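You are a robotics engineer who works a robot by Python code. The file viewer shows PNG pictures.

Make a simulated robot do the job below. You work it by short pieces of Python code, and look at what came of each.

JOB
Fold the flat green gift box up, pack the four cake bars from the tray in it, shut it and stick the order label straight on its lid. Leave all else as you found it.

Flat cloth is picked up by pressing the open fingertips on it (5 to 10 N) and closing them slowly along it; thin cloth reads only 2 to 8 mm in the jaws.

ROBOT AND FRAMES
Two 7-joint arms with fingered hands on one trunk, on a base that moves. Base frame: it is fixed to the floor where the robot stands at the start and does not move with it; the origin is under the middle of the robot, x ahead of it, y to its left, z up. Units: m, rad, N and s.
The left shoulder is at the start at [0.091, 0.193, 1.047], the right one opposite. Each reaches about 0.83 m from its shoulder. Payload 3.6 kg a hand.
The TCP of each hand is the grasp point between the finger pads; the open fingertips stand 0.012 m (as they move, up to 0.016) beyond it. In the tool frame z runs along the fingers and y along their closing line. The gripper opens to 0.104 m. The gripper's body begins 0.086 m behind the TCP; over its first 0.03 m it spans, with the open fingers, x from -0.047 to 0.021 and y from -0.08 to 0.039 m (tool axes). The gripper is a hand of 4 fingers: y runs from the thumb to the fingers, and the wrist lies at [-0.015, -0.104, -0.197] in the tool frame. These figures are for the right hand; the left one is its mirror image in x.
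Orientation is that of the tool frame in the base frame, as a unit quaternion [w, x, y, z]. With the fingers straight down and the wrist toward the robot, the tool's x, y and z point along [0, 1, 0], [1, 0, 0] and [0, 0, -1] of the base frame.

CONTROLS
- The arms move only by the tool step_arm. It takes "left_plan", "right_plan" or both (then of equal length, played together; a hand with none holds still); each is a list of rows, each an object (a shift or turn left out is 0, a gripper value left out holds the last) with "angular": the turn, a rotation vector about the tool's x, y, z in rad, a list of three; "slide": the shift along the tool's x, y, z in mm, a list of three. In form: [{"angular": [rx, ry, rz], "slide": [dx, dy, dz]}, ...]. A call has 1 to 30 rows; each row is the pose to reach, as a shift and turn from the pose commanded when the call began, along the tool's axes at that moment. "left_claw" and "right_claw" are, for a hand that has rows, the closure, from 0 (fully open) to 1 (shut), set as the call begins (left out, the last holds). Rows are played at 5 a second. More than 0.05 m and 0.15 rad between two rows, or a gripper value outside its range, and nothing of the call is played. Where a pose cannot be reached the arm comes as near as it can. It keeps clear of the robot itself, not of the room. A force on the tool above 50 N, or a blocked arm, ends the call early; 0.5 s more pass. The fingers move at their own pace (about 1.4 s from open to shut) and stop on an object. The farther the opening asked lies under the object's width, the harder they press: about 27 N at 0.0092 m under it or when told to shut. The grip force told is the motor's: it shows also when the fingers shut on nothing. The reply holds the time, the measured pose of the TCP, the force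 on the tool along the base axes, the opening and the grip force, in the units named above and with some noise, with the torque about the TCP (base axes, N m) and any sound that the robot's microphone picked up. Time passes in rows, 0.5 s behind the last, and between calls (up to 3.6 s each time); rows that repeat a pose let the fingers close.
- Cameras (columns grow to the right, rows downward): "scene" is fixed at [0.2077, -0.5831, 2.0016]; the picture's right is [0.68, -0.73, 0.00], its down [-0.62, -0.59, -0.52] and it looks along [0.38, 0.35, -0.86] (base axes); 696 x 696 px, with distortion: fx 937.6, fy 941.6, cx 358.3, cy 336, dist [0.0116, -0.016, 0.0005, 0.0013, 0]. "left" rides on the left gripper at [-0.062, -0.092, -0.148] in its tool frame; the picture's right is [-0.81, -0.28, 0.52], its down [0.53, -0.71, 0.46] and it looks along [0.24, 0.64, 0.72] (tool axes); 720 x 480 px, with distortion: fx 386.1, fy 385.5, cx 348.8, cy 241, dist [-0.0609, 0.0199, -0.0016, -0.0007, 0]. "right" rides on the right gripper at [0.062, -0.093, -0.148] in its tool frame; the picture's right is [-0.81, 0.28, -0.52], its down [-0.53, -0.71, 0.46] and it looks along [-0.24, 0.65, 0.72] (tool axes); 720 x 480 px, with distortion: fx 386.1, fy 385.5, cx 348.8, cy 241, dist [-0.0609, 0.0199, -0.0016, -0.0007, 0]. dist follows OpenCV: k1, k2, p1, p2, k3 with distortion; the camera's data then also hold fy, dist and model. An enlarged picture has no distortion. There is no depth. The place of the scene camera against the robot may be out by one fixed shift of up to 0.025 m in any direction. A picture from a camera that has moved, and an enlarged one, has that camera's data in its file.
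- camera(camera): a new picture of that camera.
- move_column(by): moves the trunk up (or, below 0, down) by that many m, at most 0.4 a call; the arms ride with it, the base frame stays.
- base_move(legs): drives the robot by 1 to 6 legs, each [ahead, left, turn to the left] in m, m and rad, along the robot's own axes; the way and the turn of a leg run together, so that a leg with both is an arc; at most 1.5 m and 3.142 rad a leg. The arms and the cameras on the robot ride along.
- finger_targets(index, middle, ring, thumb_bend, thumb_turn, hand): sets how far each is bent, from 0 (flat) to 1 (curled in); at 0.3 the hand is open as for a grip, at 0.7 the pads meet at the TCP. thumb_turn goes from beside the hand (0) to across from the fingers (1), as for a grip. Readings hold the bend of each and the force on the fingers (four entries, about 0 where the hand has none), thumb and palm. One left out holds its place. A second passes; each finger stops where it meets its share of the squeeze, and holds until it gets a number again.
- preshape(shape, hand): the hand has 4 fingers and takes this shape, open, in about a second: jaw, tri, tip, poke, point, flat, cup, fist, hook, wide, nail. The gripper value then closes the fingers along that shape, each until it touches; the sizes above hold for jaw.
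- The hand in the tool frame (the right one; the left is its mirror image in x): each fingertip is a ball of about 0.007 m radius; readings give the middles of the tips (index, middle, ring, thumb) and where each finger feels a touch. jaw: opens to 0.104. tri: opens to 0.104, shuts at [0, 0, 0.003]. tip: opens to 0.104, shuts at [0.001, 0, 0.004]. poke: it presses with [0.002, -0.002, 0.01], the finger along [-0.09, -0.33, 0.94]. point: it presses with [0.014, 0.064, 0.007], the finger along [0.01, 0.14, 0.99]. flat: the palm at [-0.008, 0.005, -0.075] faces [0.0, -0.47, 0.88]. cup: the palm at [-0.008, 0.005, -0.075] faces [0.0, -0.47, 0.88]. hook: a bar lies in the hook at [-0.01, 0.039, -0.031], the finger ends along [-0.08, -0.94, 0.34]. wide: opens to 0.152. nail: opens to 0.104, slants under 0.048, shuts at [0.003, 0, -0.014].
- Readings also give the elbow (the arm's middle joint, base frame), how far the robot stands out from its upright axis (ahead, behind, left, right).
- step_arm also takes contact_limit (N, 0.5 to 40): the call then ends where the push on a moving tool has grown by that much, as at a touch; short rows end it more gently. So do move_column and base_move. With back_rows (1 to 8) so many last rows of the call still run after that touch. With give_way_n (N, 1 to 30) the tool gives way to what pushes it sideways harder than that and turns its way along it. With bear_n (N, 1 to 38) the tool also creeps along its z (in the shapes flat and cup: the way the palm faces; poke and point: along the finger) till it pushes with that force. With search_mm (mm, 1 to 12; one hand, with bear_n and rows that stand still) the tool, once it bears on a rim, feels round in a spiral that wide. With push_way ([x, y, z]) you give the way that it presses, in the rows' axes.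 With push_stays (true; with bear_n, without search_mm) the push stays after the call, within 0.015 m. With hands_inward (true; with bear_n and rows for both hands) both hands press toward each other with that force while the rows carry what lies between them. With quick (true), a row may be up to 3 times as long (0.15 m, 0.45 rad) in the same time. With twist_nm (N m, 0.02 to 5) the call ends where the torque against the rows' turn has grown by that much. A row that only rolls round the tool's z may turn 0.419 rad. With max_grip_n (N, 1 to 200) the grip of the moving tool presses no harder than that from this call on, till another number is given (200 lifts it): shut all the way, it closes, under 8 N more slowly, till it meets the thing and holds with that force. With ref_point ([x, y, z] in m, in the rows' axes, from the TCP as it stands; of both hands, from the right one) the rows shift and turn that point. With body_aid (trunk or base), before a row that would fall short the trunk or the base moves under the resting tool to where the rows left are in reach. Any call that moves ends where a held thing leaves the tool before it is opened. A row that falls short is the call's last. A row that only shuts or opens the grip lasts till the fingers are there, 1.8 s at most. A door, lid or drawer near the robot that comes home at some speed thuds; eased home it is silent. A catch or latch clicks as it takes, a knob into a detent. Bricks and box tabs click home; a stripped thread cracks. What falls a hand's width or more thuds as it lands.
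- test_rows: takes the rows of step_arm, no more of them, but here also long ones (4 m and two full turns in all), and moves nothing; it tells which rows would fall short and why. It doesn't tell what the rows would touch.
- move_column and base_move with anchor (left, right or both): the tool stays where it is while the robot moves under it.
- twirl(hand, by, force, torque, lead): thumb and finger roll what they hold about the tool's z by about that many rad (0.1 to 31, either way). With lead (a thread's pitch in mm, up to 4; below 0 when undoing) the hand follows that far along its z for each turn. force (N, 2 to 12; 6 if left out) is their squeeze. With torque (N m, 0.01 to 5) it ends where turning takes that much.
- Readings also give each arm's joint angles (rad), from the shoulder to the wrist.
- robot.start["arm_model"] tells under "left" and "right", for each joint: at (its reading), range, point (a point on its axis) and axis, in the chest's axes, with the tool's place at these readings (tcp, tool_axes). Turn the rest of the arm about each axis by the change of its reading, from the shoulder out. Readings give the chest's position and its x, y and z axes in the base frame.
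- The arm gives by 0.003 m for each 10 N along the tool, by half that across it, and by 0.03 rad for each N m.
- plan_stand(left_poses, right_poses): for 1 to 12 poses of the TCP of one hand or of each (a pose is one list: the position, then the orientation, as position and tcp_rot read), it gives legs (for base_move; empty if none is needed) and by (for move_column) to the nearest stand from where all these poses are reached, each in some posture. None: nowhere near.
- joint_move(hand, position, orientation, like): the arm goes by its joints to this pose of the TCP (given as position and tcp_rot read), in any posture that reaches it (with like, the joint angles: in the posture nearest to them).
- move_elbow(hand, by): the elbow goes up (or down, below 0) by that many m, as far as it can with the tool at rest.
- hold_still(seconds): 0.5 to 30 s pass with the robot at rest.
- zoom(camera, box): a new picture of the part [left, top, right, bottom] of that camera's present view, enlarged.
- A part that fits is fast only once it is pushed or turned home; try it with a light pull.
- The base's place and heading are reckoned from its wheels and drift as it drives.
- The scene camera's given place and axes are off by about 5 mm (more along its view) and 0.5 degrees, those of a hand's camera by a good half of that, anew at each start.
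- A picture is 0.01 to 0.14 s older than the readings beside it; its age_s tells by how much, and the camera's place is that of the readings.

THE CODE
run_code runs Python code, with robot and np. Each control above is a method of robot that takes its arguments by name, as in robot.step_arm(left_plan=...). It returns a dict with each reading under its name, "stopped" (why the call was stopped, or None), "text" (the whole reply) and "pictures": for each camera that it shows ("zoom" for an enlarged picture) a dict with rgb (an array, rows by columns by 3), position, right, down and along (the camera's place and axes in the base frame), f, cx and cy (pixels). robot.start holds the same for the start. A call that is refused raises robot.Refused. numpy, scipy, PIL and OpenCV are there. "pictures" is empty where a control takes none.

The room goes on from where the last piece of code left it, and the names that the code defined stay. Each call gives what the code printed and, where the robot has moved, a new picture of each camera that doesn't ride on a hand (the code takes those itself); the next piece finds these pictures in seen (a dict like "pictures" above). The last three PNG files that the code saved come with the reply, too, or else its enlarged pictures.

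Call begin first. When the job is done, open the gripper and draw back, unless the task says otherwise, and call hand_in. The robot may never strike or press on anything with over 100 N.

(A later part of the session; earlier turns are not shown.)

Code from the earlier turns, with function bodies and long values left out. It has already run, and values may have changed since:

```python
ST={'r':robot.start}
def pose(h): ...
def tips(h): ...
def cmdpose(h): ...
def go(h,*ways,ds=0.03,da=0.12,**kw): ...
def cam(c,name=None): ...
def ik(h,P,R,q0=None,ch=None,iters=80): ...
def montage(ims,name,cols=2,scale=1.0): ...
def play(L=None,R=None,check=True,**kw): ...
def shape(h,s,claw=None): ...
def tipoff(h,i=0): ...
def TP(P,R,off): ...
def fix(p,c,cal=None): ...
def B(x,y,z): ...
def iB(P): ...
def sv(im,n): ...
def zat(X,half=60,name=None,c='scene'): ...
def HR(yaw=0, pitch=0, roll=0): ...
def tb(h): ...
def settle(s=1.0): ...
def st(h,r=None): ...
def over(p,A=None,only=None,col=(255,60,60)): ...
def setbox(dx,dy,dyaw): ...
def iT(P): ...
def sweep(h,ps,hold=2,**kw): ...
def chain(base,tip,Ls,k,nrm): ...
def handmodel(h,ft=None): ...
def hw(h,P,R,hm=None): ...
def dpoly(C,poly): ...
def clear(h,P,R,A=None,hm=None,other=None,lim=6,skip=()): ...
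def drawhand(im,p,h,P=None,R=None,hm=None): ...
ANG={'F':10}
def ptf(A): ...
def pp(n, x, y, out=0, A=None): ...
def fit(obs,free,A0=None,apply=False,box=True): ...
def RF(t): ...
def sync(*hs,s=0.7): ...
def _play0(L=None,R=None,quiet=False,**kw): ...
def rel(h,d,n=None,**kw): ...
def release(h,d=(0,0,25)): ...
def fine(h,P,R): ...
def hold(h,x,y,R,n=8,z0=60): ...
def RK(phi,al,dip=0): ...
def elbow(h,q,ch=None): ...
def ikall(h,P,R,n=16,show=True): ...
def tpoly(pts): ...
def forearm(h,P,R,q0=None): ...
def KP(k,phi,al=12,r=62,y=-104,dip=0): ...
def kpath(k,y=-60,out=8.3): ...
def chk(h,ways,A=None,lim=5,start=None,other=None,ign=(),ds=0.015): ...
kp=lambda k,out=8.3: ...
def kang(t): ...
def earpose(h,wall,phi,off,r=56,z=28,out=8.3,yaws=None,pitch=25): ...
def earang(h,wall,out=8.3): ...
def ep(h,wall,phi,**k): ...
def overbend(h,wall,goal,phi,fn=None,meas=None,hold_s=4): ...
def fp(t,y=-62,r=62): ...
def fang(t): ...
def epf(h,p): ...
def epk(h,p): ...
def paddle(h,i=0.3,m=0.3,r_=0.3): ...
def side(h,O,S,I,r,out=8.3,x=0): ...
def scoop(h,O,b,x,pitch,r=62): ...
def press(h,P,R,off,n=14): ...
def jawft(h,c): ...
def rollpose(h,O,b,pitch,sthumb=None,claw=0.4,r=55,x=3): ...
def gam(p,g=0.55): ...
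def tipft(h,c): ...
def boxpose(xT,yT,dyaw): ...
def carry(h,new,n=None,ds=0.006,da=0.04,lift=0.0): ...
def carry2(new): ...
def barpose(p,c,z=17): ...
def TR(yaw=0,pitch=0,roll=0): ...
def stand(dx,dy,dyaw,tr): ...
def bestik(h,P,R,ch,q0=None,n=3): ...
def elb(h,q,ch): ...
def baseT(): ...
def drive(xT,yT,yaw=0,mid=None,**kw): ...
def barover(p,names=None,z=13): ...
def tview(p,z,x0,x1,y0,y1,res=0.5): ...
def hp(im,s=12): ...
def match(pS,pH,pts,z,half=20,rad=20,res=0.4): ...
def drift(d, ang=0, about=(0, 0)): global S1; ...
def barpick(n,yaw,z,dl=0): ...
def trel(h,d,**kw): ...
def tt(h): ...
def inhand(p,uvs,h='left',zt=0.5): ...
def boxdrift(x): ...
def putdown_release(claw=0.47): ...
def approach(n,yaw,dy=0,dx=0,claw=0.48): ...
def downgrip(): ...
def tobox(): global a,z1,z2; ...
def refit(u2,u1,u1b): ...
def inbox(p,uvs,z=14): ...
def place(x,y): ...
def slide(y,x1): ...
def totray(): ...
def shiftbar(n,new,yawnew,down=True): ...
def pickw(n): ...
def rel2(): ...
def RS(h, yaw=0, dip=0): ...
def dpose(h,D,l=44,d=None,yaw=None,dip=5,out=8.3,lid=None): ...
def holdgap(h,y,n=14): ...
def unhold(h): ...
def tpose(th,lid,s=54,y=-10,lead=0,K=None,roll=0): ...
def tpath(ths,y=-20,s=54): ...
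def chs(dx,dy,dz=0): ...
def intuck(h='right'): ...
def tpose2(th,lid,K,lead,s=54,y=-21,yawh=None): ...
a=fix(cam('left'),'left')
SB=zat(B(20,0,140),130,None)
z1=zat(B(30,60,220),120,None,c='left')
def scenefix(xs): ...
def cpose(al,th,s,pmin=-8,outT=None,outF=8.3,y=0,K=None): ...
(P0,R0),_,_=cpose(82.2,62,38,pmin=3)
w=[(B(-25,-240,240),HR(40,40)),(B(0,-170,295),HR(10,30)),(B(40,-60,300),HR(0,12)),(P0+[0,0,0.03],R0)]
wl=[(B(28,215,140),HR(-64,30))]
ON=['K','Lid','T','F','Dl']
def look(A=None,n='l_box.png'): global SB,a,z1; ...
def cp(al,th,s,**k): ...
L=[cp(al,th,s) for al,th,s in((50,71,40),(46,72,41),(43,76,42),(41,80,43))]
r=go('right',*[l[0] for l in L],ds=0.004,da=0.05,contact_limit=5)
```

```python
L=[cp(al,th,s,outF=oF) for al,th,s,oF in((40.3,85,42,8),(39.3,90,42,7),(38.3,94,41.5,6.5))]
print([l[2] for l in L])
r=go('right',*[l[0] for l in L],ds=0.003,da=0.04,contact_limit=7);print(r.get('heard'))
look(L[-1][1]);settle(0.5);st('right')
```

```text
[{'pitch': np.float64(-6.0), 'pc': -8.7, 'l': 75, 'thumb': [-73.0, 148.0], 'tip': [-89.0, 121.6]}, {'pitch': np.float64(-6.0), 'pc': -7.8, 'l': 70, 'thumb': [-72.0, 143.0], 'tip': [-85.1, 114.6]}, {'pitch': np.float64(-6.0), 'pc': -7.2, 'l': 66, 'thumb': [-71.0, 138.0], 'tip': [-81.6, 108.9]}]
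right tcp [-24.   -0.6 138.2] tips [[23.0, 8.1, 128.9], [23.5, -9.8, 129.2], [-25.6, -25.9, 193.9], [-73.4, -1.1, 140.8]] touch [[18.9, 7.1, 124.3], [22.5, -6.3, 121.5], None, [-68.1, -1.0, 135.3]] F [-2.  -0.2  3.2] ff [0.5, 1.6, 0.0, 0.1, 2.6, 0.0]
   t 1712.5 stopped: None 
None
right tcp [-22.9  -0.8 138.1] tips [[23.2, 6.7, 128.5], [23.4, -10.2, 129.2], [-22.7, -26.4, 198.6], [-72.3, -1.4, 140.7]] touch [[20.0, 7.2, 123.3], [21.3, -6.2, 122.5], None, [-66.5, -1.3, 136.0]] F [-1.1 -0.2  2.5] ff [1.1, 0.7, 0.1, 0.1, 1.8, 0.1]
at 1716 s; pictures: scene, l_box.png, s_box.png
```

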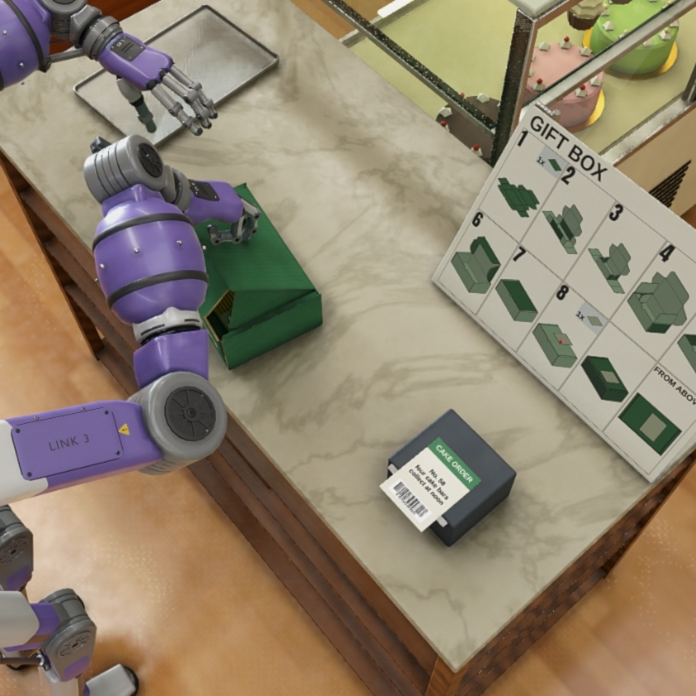

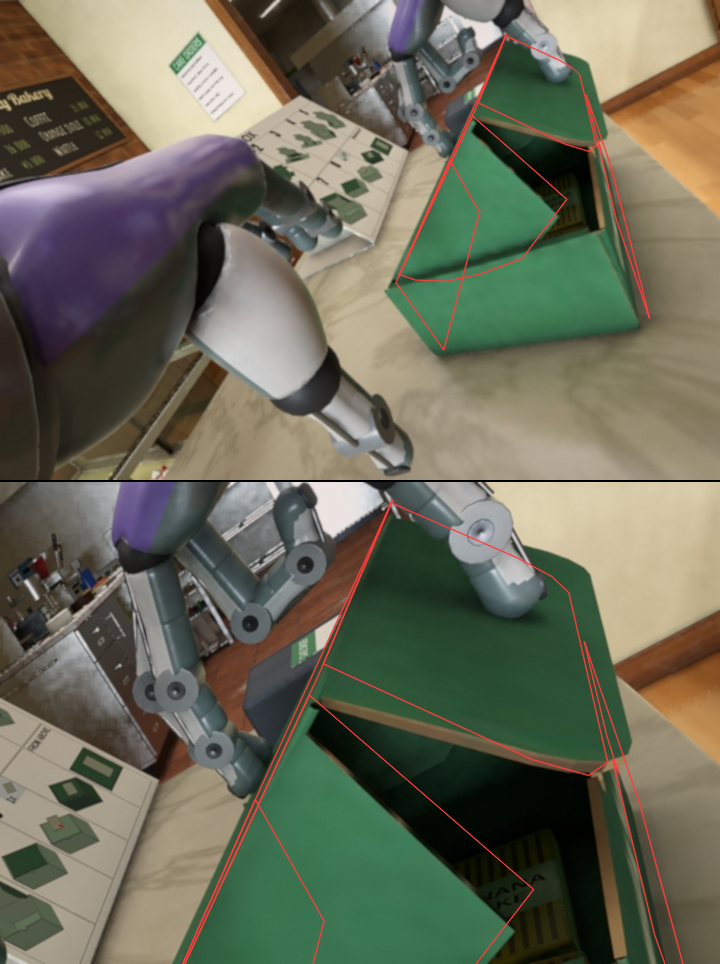

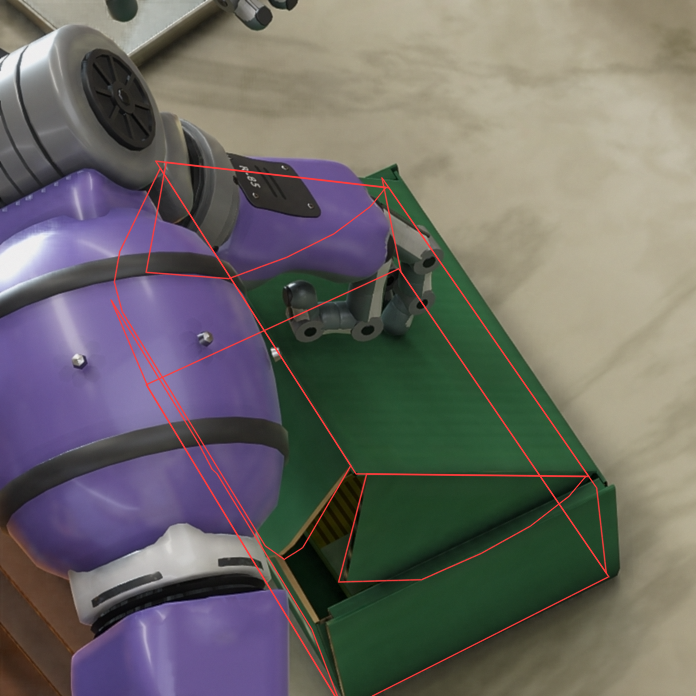

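```python
A=dict(L[-1][1],T=85,Lid=52.5)
xs=fit([(SB,(356,472),'Lid',295,-102),(SB,(605,484),'K',152,-109.5),(SB,(618,572),'base',73.5,-113),(SB,(318,620),'F',-151.5,-108.25),(SB,(339,582),'Dr',265,-170),(SB,(385,171),'K',152,109.5),
 (z1,(312,222),'Lid',295,103),(z1,(513,448),'Dl',265,170),(z1,(553,281),'T',347,97),(a,(598,229),'F',-151.5,108.25),(a,(640,327),'base',-74.5,113),(a,(438,353),'base',73.5,112),(a,(392,283),'K',152,109.5)],['F','K','Lid','T'],A0=A,apply=True)
print('alpha',180-ANG['K']-ANG['Lid'],intuck(),tb('right').tolist())
def inlid(h='right'):
    T=np.linalg.inv(ptf(ANG)['Lid']);return np.round([(T@np.r_[t,1])[:3]-[152,0,1.25] for t in iB(tips(h))],1).tolist()
print(inlid(),ST['r']['right_fingertips'])
b=fix(cam('right'),'right')
montage([over(a,only=ON),over(z1,only=ON),over(b,only=ON)],'l_box.png',cols=2)
```

```text
box [ 4.9  2.1 -0.7] {'F': 87.9, 'K': 91.9, 'Lid': 52.2, 'T': 84.1} res mm [-1.1  1.4 -1.9 -0.7 -1.9 -0.3  0.3 -1.7  1.5 -0.7  3.   0.1  1.5 -1.2  1.5 -2.3 -0.9 -0.6  0.4 -2.3  0.1 -0.6 -2.3 -0.1 -2.4  1.5]
alpha 35.9150745860227 [[-16.0, 4.8, 70.4], [-16.7, -12.1, 70.3], [-37.9, -28.9, -10.2], [38.6, -4.4, -8.8]] [[18.2, 4.8, 128.5], [18.6, -12.1, 129.2], [-27.3, -28.9, 198.6], [-77.2, -4.4, 140.7]]
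[[71.3, 4.8, -8.6], [71.4, -12.1, -9.4], [149.3, -28.9, -38.7], [155.7, -4.4, 37.5]] [[0.0073, 0.0469, 0.0047], [-0.0096, 0.047, 0.004], [-0.0255, -0.0062, -0.0603], [-0.0004, -0.0494, 0.0026]]
at 1718 s; pictures: l_box.png
```

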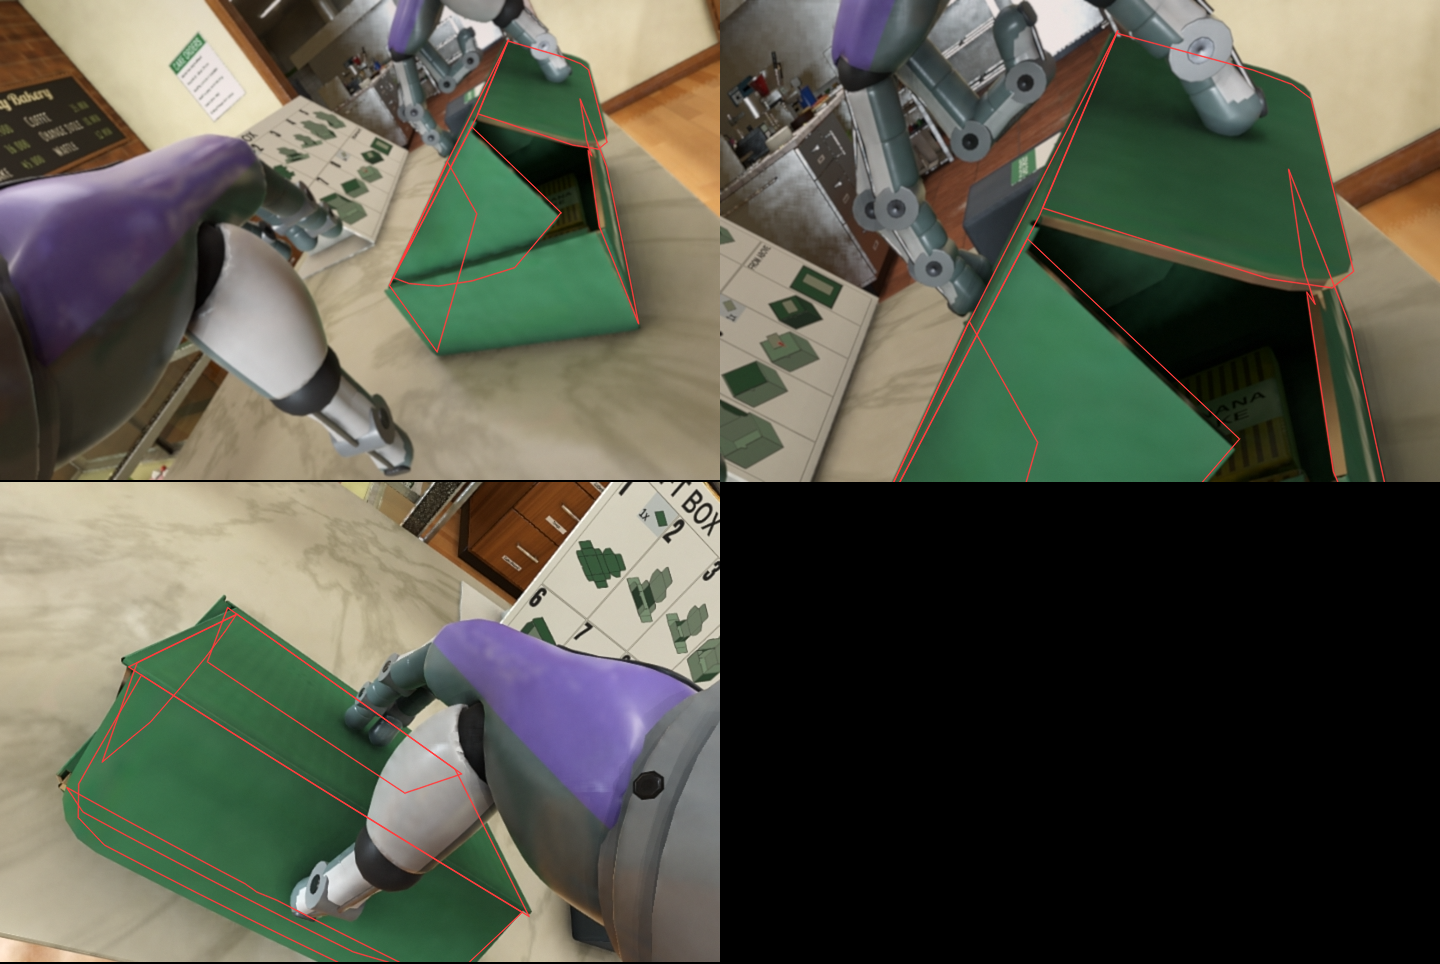

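```python
def spose(al,th,s,l,outT=7.5,outF=8.5,y=-4):
    A=dict(ANG,Lid=180-ANG['K']-al,T=th)
    t=pp('T',295+s,y,outT,A);f=pp('Lid',152+l,y,outF,A);v=f-t;d=np.hypot(v[0],v[2])
    pitch=np.degrees(np.arctan2(v[2],v[0]))+np.degrees(np.arctan2(1.4,d));R=HR(0,pitch)
    return TP(B(*(t+f)/2),R,np.array([0,-0.001,0.0035])),A,(119-d)/104,round(pitch,1),np.round(pp('T',367,0,0,A)[[0,2]],1)
(P,R),A,c,p,tip=spose(35.9,84.1,38.6,71.3,8.8,9.0);print(np.round(iB(P),1),c,p,tip,np.round(iB(pose('right')[0]),1),np.round(iB(cmdpose('right')[0]),1))
corr=cmdpose('right')[0]-pose('right')[0]
for al,th,s,l,oT,oF in((36,92,38,72,7.5,8),(36,99,37.5,73,6.5,7.5)):
    (P,R),A,c,p,tip=spose(al,th,s,l,oT,oF);print(np.round(iB(P),1),round(c,3),p,tip)
    r=play(R=[(P+corr*0.5,R)]*2,right_claw=float(c),quiet=True,check=False);st('right')
look(A);settle(0.5);st('right')
```

```text
[-28.   -4.  138.1] 0.21753793556339054 -6.2 [-92.9 109.9] [-27.8  -3.3 138.1] [-27.6  -2.3 136.3]
[-26.2  -4.  135.9] 0.279 -4.2 [-85.  104.1]
right tcp [-24.9  -4.1 135.8] tips [[19.5, 4.3, 127.2], [20.1, -12.6, 128.1], [-27.1, -29.6, 194.8], [-71.8, -3.8, 136.7]] touch [[16.0, 3.8, 123.4], [19.1, -12.1, 120.7], None, [-68.0, -4.2, 133.0]] F [-2.  -0.4  2. ] ff [0.6, 2.0, 0.0, 0.0, 3.0, 0.0]
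[-24.5  -4.  134.5] 0.337 -2.2 [-77.5  99.6]
right tcp [-24.1  -3.9 135.4] tips [[18.5, 6.1, 130.3], [19.2, -11.6, 129.5], [-28.2, -29.5, 194.3], [-68.4, -3.9, 133.5]] touch [[15.9, 5.2, 123.4], [18.4, -11.2, 122.7], None, [-63.1, -4.3, 130.0]] F [-2.4  0.3  2.4] ff [0.5, 2.2, 0.1, 0.0, 3.5, 0.0]
right tcp [-24.1  -4.  135.4] tips [[18.6, 6.0, 130.4], [19.3, -11.7, 129.6], [-28.0, -29.8, 195.9], [-68.4, -4.0, 133.4]] touch [[15.8, 6.1, 123.5], [18.2, -10.4, 121.3], None, [-62.9, -4.1, 129.6]] F [-1.7  0.6  2.8] ff [0.5, 2.4, 0.0, 0.0, 3.6, 0.0]
at 1726 s; pictures: scene, l_box.png, s_box.png
```

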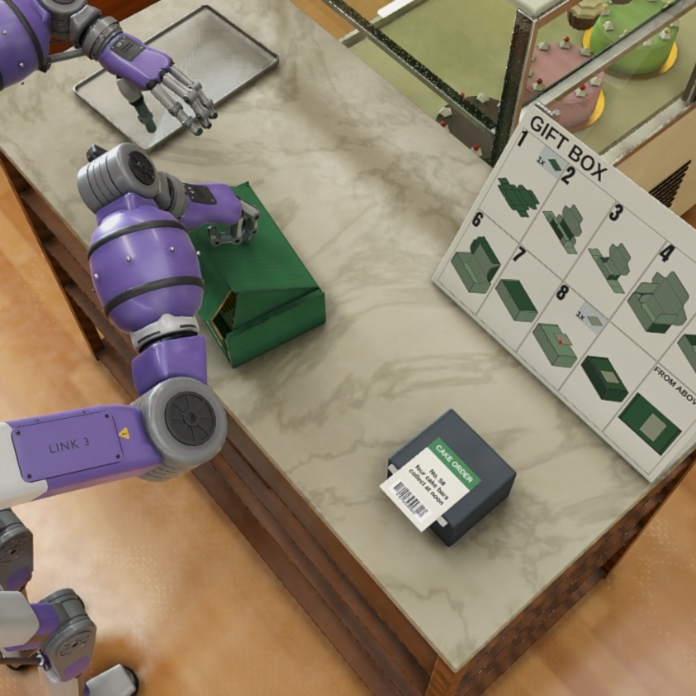

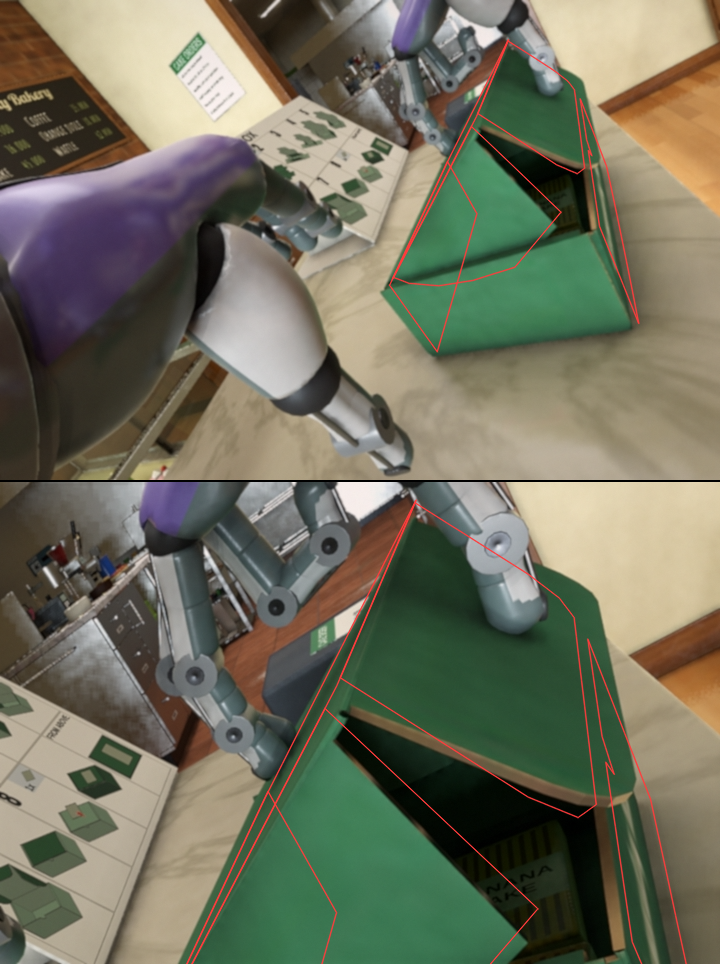

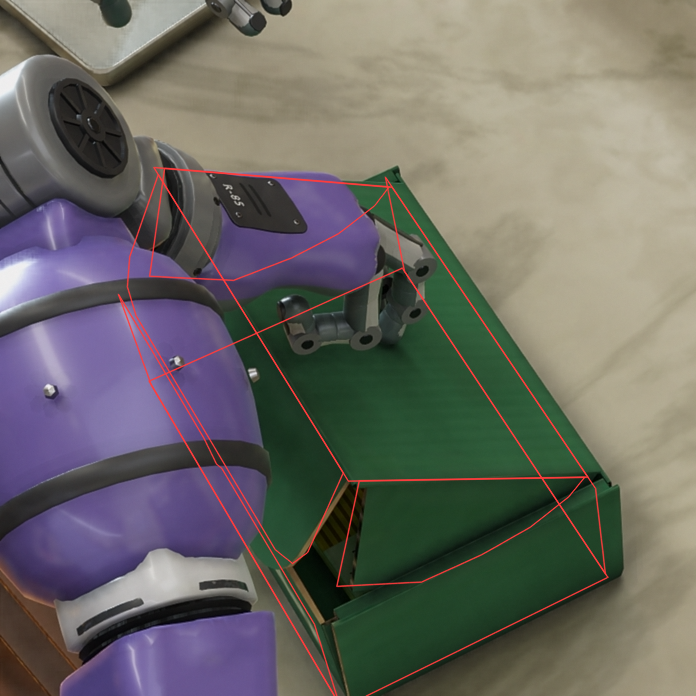

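```python
A=dict(ANG,T=90,Lid=54.5)
xs=fit([(SB,(351,479),'Lid',295,-102),(SB,(608,482),'K',152,-109.5),(SB,(621,573),'base',73.5,-113),(SB,(322,621),'F',-151.5,-108.25),(SB,(352,586),'Dr',265,-170),(SB,(388,172),'K',152,109.5),
 (z1,(343,232),'Lid',295,103),(z1,(526,462),'Dl',265,170),(z1,(548,309),'T',347,97),(a,(592,230),'F',-151.5,108.25),(a,(632,328),'base',-74.5,113),(a,(433,355),'base',73.5,112),(a,(387,285),'K',152,109.5)],['F','K','Lid','T'],A0=A,apply=True)
print('alpha',180-ANG['K']-ANG['Lid'],intuck(),inlid(),np.round(pp('T',367,0),1))
shape('left','point');settle(1.0);print(ST['r']['left_fingertips'])
offI=tipoff('left',0)
for yaw,pitch,y in((-50,15,50),(-55,20,45),(-45,10,55),(-60,15,40)):
    P,R=TP(B(80,y,68),HR(yaw,pitch),offI);print(yaw,pitch,y,clear('left',P,R,lim=20),forearm('left',P,R))
```

```text
box [5.  0.7 0.4] {'F': 87.2, 'K': 91.5, 'Lid': 55.0, 'T': 88.9} res mm [ 1.4  2.3 -1.2 -0.6 -1.8 -1.3  0.  -1.7 -1.3  0.4  2.2 -0.2 -0.3 -1.2  0.5 -2.7  1.   0.8  0.3 -1.9  0.3 -0.6 -1.9 -0.6 -2.4  1.6]
alpha 33.44054267443158 [[-11.7, 5.2, 66.6], [-11.4, -12.5, 67.5], [-39.1, -30.3, -9.0], [35.2, -4.1, -6.8]] [[76.2, 5.2, -10.5], [75.3, -12.5, -10.1], [151.3, -30.3, -39.3], [150.5, -4.1, 35.0]] [-88.7   0.   99.2]
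left point [[-0.0138, 0.0671, -0.0018], [0.0099, -0.0083, -0.0518], [0.0247, -0.0104, -0.0569], [-0.0179, 0.0327, -0.0269]] [0.25, 0.97, 0.97, 1.0, 0.65]
[[-0.0141, 0.0617, 0.0], [0.0097, -0.0069, -0.0569], [0.0249, -0.0082, -0.0615], [-0.0175, 0.0304, -0.0274]]
-50 15 50 [('f00', 'K', 17.7), ('f01', 'K', -1.6), ('f02', 'K', -2.1), ('f10', 'K', -0.3), ('f11', 'K', 0.2), ('f12', 'K', 15.7), ('f20', 'K', 8.0), ('f21', 'K', 8.0), ('f22', 'K', 19.1), ('t2', 'K', 10.9), ('f00', 'Lid', 12.6), ('f01', 'Lid', -1.6), ('f02', 'Lid', -2.1), ('f10', 'Lid', -2.1), ('f11', 'Lid', -3.6), ('f12', 'Lid', 9.4), ('f20', 'Lid', 10.6), ('f21', 'Lid', 11.1), ('t0', 'Lid', 7.4), ('t1', 'Lid', 3.6), ('t2', 'Lid', -3.9), ('f10', 'EKl', 7.2), ('f11', 'EKl', 4.7), ('f12', 'EKl', 10.0), ('f20', 'EKl', 10.5), ('f21', 'EKl', 10.6), ('f22', 'EKl', 20.0), ('t0', 'EKl', 14.4), ('t1', 'EKl', 5.6), ('t2', 'EKl', 8.0), ('f10', 'Ol', 7.1), ('f11', 'Ol', 1.1), ('f12', 'Ol', 4.7), ('f20', 'Ol', 6.1), ('f21', 'Ol', 6.3), ('f22', 'Ol', 15.6), ('t0', 'Ol', 6.6), ('t1', 'Ol', 1.5), ('t2', 'Ol', 8.5), ('f10', 'Sl', 2.6), ('f11', 'Sl', 0.6), ('f12', 'Sl', 4.7), ('f20', 'Sl', 8.3), ('f21', 'Sl', 7.6), ('f22', 'Sl', 15.6), ('t0', 'Sl', 6.6), ('t1', 'Sl', -1.6), ('t2', 'Sl', 2.5), ('f10', 'Il', 2.6), ('f11', 'Il', 0.6), ('f12', 'Il', 9.0), ('f20', 'Il', 9.3), ('f21', 'Il', 9.8), ('t0', 'Il', 9.6), ('t1', 'Il', -1.6), ('t2', 'Il', 2.5), ('f10', 'Dl', -1.1), ('f11', 'Dl', -3.6), ('f12', 'Dl', 9.3), ('f20', 'Dl', 10.7), ('f21', 'Dl', 11.2), ('t0', 'Dl', 4.3), ('t1', 'Dl', -9.4), ('t2', 'Dl', -1.6)] ('ik 0.000 m 0.77', {}, 'elbow', array([-322.,  238.,  240.]))
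-55 20 45 [('f00', 'K', 16.1), ('f01', 'K', -2.3), ('f02', 'K', -2.5), ('f10', 'K', -3.5), ('f11', 'K', -3.8), ('f12', 'K', 8.5), ('f20', 'K', 7.5), ('f21', 'K', 5.0), ('f22', 'K', 12.7), ('t1', 'K', 17.8), ('t2', 'K', 8.5), ('f00', 'Lid', 10.8), ('f01', 'Lid', -2.3), ('f02', 'Lid', -2.5), ('f10', 'Lid', -3.5), ('f11', 'Lid', -6.3), ('f12', 'Lid', 8.4), ('f20', 'Lid', 8.8), ('f21', 'Lid', 8.8), ('f22', 'Lid', 18.7), ('palm', 'Lid', 18.9), ('t0', 'Lid', 10.8), ('t1', 'Lid', 6.6), ('t2', 'Lid', -2.0), ('f10', 'EKl', 7.4), ('f11', 'EKl', -0.6), ('f12', 'EKl', 3.9), ('f20', 'EKl', 9.4), ('f21', 'EKl', 7.2), ('f22', 'EKl', 14.1), ('t0', 'EKl', 7.7), ('t1', 'EKl', 0.0), ('t2', 'EKl', 6.9), ('f10', 'Ol', 8.2), ('f11', 'Ol', -4.3), ('f12', 'Ol', -0.8), ('f20', 'Ol', 5.1), ('f21', 'Ol', 2.3), ('f22', 'Ol', 10.3), ('t0', 'Ol', 0.6), ('t1', 'Ol', -4.5), ('t2', 'Ol', 9.2), ('f10', 'Sl', 3.2), ('f11', 'Sl', -4.5), ('f12', 'Sl', -0.8), ('f20', 'Sl', 8.2), ('f21', 'Sl', 4.2), ('f22', 'Sl', 10.3), ('t0', 'Sl', 0.6), ('t1', 'Sl', -7.0), ('t2', 'Sl', 3.5), ('f10', 'Il', 3.2), ('f11', 'Il', -4.2), ('f12', 'Il', 4.6), ('f20', 'Il', 8.4), ('f21', 'Il', 7.2), ('f22', 'Il', 15.8), ('t0', 'Il', 5.1), ('t1', 'Il', -7.0), ('t2', 'Il', 3.2), ('f10', 'Dl', -0.3), ('f11', 'Dl', -6.3), ('f12', 'Dl', 7.9), ('f20', 'Dl', 9.5), ('f21', 'Dl', 9.3), ('f22', 'Dl', 18.7), ('palm', 'Dl', 18.9), ('t0', 'Dl', 5.7), ('t1', 'Dl', -9.2), ('t2', 'Dl', -0.7)] ('ik 0.000 m 0.68', {}, 'elbow', array([-309.,  216.,  241.]))
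-45 10 55 [('f00', 'K', 19.0), ('f01', 'K', -0.8), ('f02', 'K', -1.6), ('f10', 'K', 3.7), ('f11', 'K', 4.2), ('f20', 'K', 10.8), ('f21', 'K', 11.3), ('t2', 'K', 13.1), ('f00', 'Lid', 14.4), ('f01', 'Lid', -0.8), ('f02', 'Lid', -1.6), ('f10', 'Lid', -0.6), ('f11', 'Lid', -1.2), ('f12', 'Lid', 10.1), ('f20', 'Lid', 13.4), ('f21', 'Lid', 13.9), ('t0', 'Lid', 3.4), ('t1', 'Lid', 0.1), ('t2', 'Lid', -6.0), ('f10', 'EKl', 8.8), ('f11', 'EKl', 8.9), ('f12', 'EKl', 16.0), ('f20', 'EKl', 13.5), ('f21', 'EKl', 14.0), ('t1', 'EKl', 10.3), ('t2', 'EKl', 10.9), ('f10', 'Ol', 7.6), ('f11', 'Ol', 5.8), ('f12', 'Ol', 10.3), ('f20', 'Ol', 9.4), ('f21', 'Ol', 9.9), ('t0', 'Ol', 13.3), ('t1', 'Ol', 6.9), ('t2', 'Ol', 9.5), ('f10', 'Sl', 4.4), ('f11', 'Sl', 4.6), ('f12', 'Sl', 10.3), ('f20', 'Sl', 10.4), ('f21', 'Sl', 10.9), ('t0', 'Sl', 13.3), ('t1', 'Sl', 3.1), ('t2', 'Sl', 4.3), ('f10', 'Il', 4.4), ('f11', 'Il', 4.6), ('f12', 'Il', 13.7), ('f20', 'Il', 12.3), ('f21', 'Il', 12.8), ('t0', 'Il', 15.1), ('t1', 'Il', 3.1), ('t2', 'Il', 4.3), ('f10', 'Dl', -0.5), ('f11', 'Dl', -1.2), ('f12', 'Dl', 10.1), ('f20', 'Dl', 13.4), ('f21', 'Dl', 13.9), ('t0', 'Dl', 2.1), ('t1', 'Dl', -9.1), ('t2', 'Dl', -2.0)] ('ik 0.000 m 0.84', {}, 'elbow', array([-326.,  255.,  250.]))
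-60 15 40 [('f00', 'K', 17.7), ('f01', 'K', -0.9), ('f02', 'K', -1.5), ('f10', 'K', 2.6), ('f11', 'K', 0.9), ('f12', 'K', 4.6), ('f20', 'K', 15.3), ('f21', 'K', 10.2), ('f22', 'K', 12.3), ('t1', 'K', 13.0), ('t2', 'K', 6.3), ('f00', 'Lid', 14.0), ('f01', 'Lid', -0.9), ('f02', 'Lid', -1.5), ('f10', 'Lid', 2.6), ('f11', 'Lid', -0.8), ('f12', 'Lid', 4.3), ('f20', 'Lid', 15.3), ('f21', 'Lid', 13.0), ('f22', 'Lid', 17.4), ('t0', 'Lid', 3.4), ('t1', 'Lid', -2.4), ('t2', 'Lid', -6.6), ('f10', 'EKl', 15.6), ('f11', 'EKl', 4.6), ('f12', 'EKl', 6.2), ('f20', 'EKl', 18.4), ('f21', 'EKl', 12.6), ('f22', 'EKl', 14.6), ('t0', 'EKl', 12.8), ('t1', 'EKl', 6.5), ('t2', 'EKl', 11.1), ('f10', 'Ol', 15.6), ('f11', 'Ol', 1.5), ('f12', 'Ol', 2.1), ('f20', 'Ol', 14.9), ('f21', 'Ol', 7.8), ('f22', 'Ol', 10.1), ('t0', 'Ol', 6.1), ('t1', 'Ol', 2.8), ('t2', 'Ol', 12.2), ('f10', 'Sl', 11.7), ('f11', 'Sl', 1.0), ('f12', 'Sl', 2.1), ('f20', 'Sl', 16.4), ('f21', 'Sl', 9.8), ('f22', 'Sl', 11.1), ('t0', 'Sl', 6.1), ('t1', 'Sl', -0.1), ('t2', 'Sl', 6.3), ('f10', 'Il', 11.7), ('f11', 'Il', 1.0), ('f12', 'Il', 4.5), ('f20', 'Il', 16.4), ('f21', 'Il', 12.0), ('f22', 'Il', 14.9), ('t0', 'Il', 8.8), ('t1', 'Il', -0.1), ('t2', 'Il', 6.3), ('f10', 'Dl', 8.6), ('f11', 'Dl', -0.8), ('f12', 'Dl', 4.3), ('f20', 'Dl', 16.1), ('f21', 'Dl', 13.3), ('f22', 'Dl', 17.4), ('t0', 'Dl', 3.0), ('t1', 'Dl', -9.5), ('t2', 'Dl', 2.2)] ('ik 0.000 m 0.55', {}, 'elbow', array([-283.,  203.,  271.]))
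at 1731 s; pictures: scene
```

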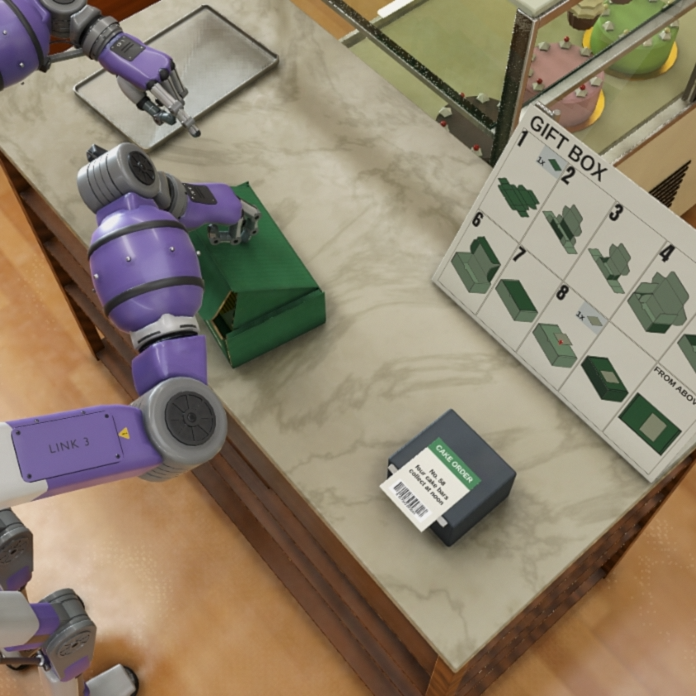

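```python
shape('left','jaw',0.0);settle(1.5);print(ST['r']['left_fingertips'])
ftJ=jawft('left',0.0);ftP=ftJ.copy();ftP[3]=[-0.0402,0.0559,-0.0472]
res=[]
for nm,ft in(('jaw',ftJ),('pad',ftP)):
    hm=handmodel('left',ft)
    for yaw in(-40,-50,-60):
        for pitch in(0,10,20):
            for roll in(0,-12):
                P,R=TP(B(79,50,68),HR(yaw,pitch,roll),ft[0])
                c=clear('left',P,R,hm=hm,lim=40);c2=[k for k in c if not(k[0] in('f01','f02') and k[1] in('K','Lid'))]
                w_=min(c2,key=lambda k:k[2]);c1=min([k[2] for k in c if k[0]=='f01']);c0=min([k[2] for k in c if k[0]=='f02'])
                q,e,m=ik('left',P,R);res.append((w_[2],nm,yaw,pitch,roll,w_,c1,c0,round(e,3),round(m,2)))
for k in sorted(res,reverse=True)[:10]: print(k)
```

```text
left jaw [[-0.0062, 0.0578, 0.0029], [0.011, 0.0587, 0.0042], [0.0272, 0.0587, 0.0], [0.0, -0.0603, 0.0011]] [0.3, 0.3, 0.3, 0.35, 0.97]
[[-0.0062, 0.0578, 0.0029], [0.011, 0.0587, 0.0042], [0.0272, 0.0587, 0.0], [0.0, -0.0603, 0.0011]]
(13.8, 'jaw', -60, 0, 0, ('f12', 'K', 13.8), -2.5, -3.5, np.float64(0.0), 0.68)
(13.3, 'pad', -60, 10, -12, ('f12', 'K', 13.3), -2.5, -2.6, np.float64(0.016), 0.33)
(13.3, 'pad', -60, 0, -12, ('f12', 'K', 13.3), -0.4, -1.3, np.float64(0.022), 0.4)
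(13.3, 'jaw', -60, 10, -12, ('f12', 'K', 13.3), -2.5, -2.6, np.float64(0.016), 0.33)
(13.3, 'jaw', -60, 0, -12, ('f12', 'K', 13.3), -0.4, -1.3, np.float64(0.022), 0.4)
(12.1, 'pad', -50, 0, 0, ('f12', 'K', 12.1), -2.9, -4.1, np.float64(0.0), 0.79)
(12.1, 'jaw', -50, 0, 0, ('f12', 'K', 12.1), -2.9, -4.1, np.float64(0.0), 0.79)
(11.7, 'pad', -50, 0, -12, ('f12', 'K', 11.7), -1.3, -2.1, np.float64(0.0), 0.52)
(11.7, 'pad', -60, 0, 0, ('t2', 'Lid', 11.7), -2.5, -3.5, np.float64(0.0), 0.68)
(11.7, 'jaw', -50, 0, -12, ('f12', 'K', 11.7), -1.3, -2.1, np.float64(0.0), 0.52)
at 1736 s; pictures: scene
```

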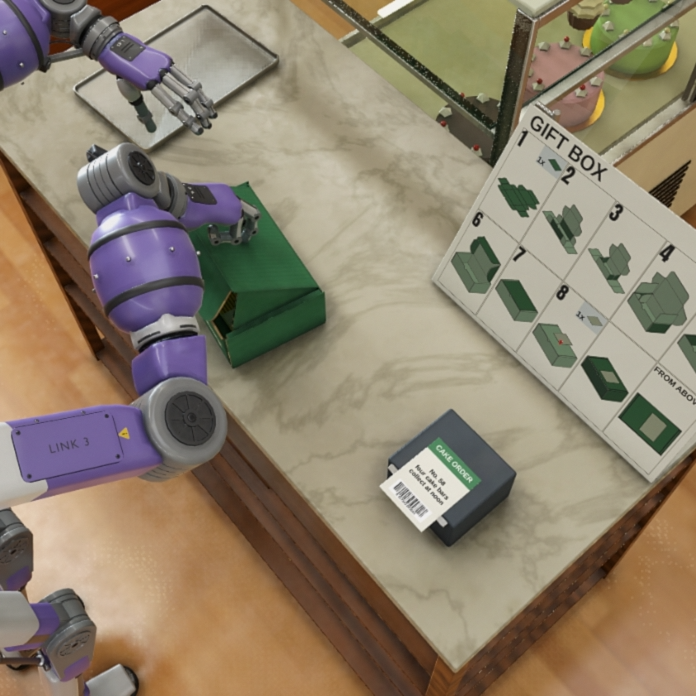

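```python
offI=tipoff('left',0);Rb=HR(-55,5)
w=[TP(B(95,110,150),HR(-58,15),offI),TP(B(96,52,115),Rb,offI),TP(B(94,50,69),Rb,offI)]
chk('left',w,lim=14)
go('left',w[0],quiet=True,ds=0.02);go('left',*w[1:],ds=0.01,contact_limit=3,quiet=True);sync('left');st('left')
for i in range(8):
    rel('left',(-2.2,0,0),quiet=True);r=ST['r'];print(tb('left')[0],r['left_finger forces'],r['right_finger forces'])
    if r['left_finger forces'][0]>0.5 or tb('left')[0,0]<77: break
settle(0.5);st('left');st('right')
a=fix(cam('left'),'left');b=fix(cam('right'),'right');SB=zat(B(0,0,110),120,None)
montage([over(a,only=ON),over(b,only=ON)],'l_box.png',cols=1);sv(over(SB,only=ON+['base','Dr']),'s_box.png')
```

```text
chk left 14 rows: f01-K 11@13, f02-K 12@13, f01-Lid 11@13, f02-Lid 12@13
left tcp [ 65.1 101.4  70.5] tips [[93.4, 50.6, 72.8], [108.0, 59.7, 71.6], [121.1, 69.3, 75.8], [30.6, 150.4, 64.0]] touch None F [-0.2  0.1  0.3] ff [0.0, 0.0, 0.0, 0.0, 0.1, 0.1]
[91.6 49.5 71.7] [0.0, 0.0, 0.1, 0.0, 0.0, 0.0] [0.3, 1.8, 0.0, 0.0, 2.1, 0.1]
[89.2 50.6 73. ] [0.0, 0.0, 0.1, 0.0, 0.1, 0.0] [0.3, 1.8, 0.0, 0.1, 2.3, 0.0]
[87.6 51.2 71.5] [0.0, 0.0, 0.0, 0.0, 0.0, 0.0] [0.3, 1.9, 0.0, 0.0, 2.1, 0.0]
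[84.5 51.3 73.1] [0.6, 0.0, 0.0, 0.0, 0.0, 0.0] [0.3, 1.8, 0.0, 0.1, 2.2, 0.0]
left tcp [ 56.  102.   70.4] tips [[85.0, 51.6, 72.1], [98.9, 60.3, 71.5], [111.9, 69.9, 75.7], [21.3, 150.9, 63.9]] touch [[76.0, 54.4, 78.9], None, None, None] F [ 1.2 -0.4  0.3] ff [1.0, 0.1, 0.1, 0.0, 0.0, 0.0]
right tcp [-28.9  -4.8 135.1] tips [[11.7, 2.7, 129.4], [12.8, -14.1, 129.8], [-34.1, -30.4, 192.3], [-73.1, -4.7, 134.8]] touch [None, [10.9, -12.0, 121.4], None, [-67.5, -4.7, 130.9]] F [-1.3 -0.2  2.5] ff [0.2, 1.9, 0.1, 0.0, 2.3, 0.0]
at 1753 s; pictures: scene, l_box.png, s_box.png
```

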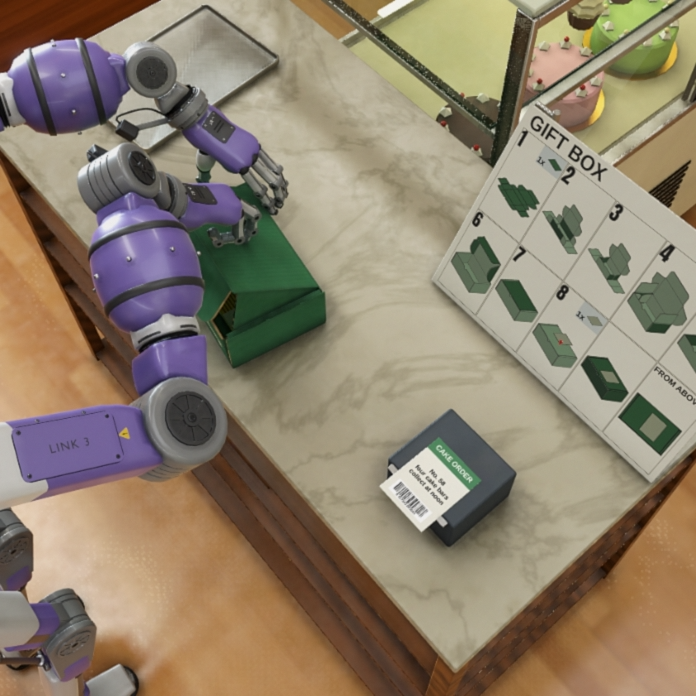

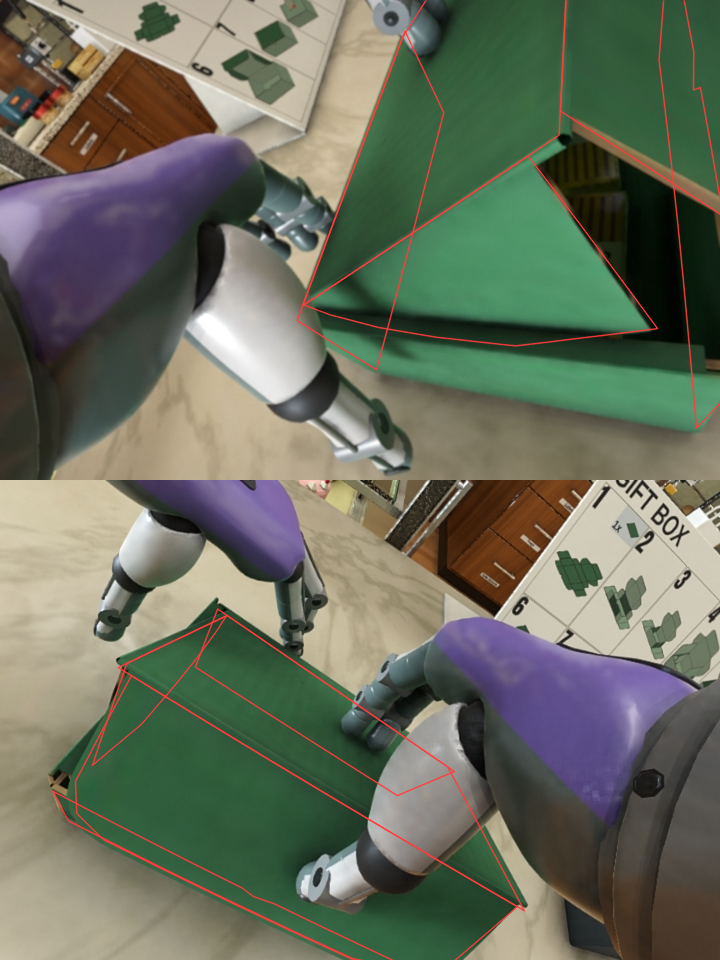

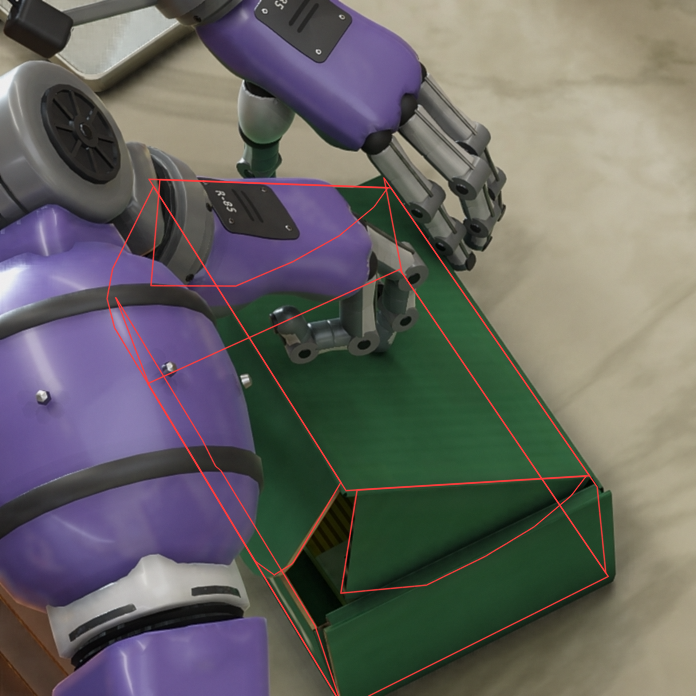

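```python
setbox(1.0,0,0)
for al,th,s,l,oT,oF in((33.5,97,36,75,6.5,9.5),(33.5,103,36.5,75,5.5,9.5),(33.5,108,37,75,5,9.5)):
    (P,R),A,c,p,tip=spose(al,th,s,l,oT,oF);print(np.round(iB(P),1),round(c,3),p,tip)
    r=play(R=[(P+corr*0.5,R)]*1,right_claw=float(c),quiet=True,check=False)
st('right');st('left')
A['T']=104
b=fix(cam('right'),'right');z3=zat(B(-75,70,85),110,None,c='right');SB=zat(B(-50,-90,100),50,None);a=fix(cam('left'),'left')
montage([over(b,A,only=['T','F']),z3,over(a,A,only=['T','F','Lid'])],'l_box.png',cols=2);sv(over(SB,A,only=['T','F']),'s_box.png')
```

```text
[-26.9  -4.  132.7] 0.338 0.8 [-80.   94.2]
STOPPED stopped in row 1 (right hand): the held thing left the tool; the commanded pose is now the measured one
[-25.   -4.  131.3] 0.376 2.9 [-73.1  91.2]
[-23.5  -4.  130.3] 0.406 4.6 [-67.1  89.3]
right tcp [-25.3  -4.  128.6] tips [[10.6, 4.1, 127.5], [11.4, -13.1, 127.7], [-35.5, -29.1, 191.4], [-65.6, -5.0, 122.5]] touch [None, [11.0, -16.6, 119.6], None, [-60.8, -5.1, 120.2]] F [-3.2 -1.9  2.8] ff [0.2, 0.4, 0.1, 0.1, 4.0, 0.1]
left tcp [ 58.1 102.3  71.6] tips [[87.5, 50.5, 73.6], [101.1, 60.7, 72.5], [114.1, 70.4, 76.7], [23.8, 151.4, 65.6]] touch [[79.9, 52.0, 78.0], None, None, None] F [2.1 0.  0.6] ff [2.3, 0.0, 0.1, 0.0, 0.0, 0.0]
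at 1761 s; pictures: scene, l_box.png, s_box.png
```

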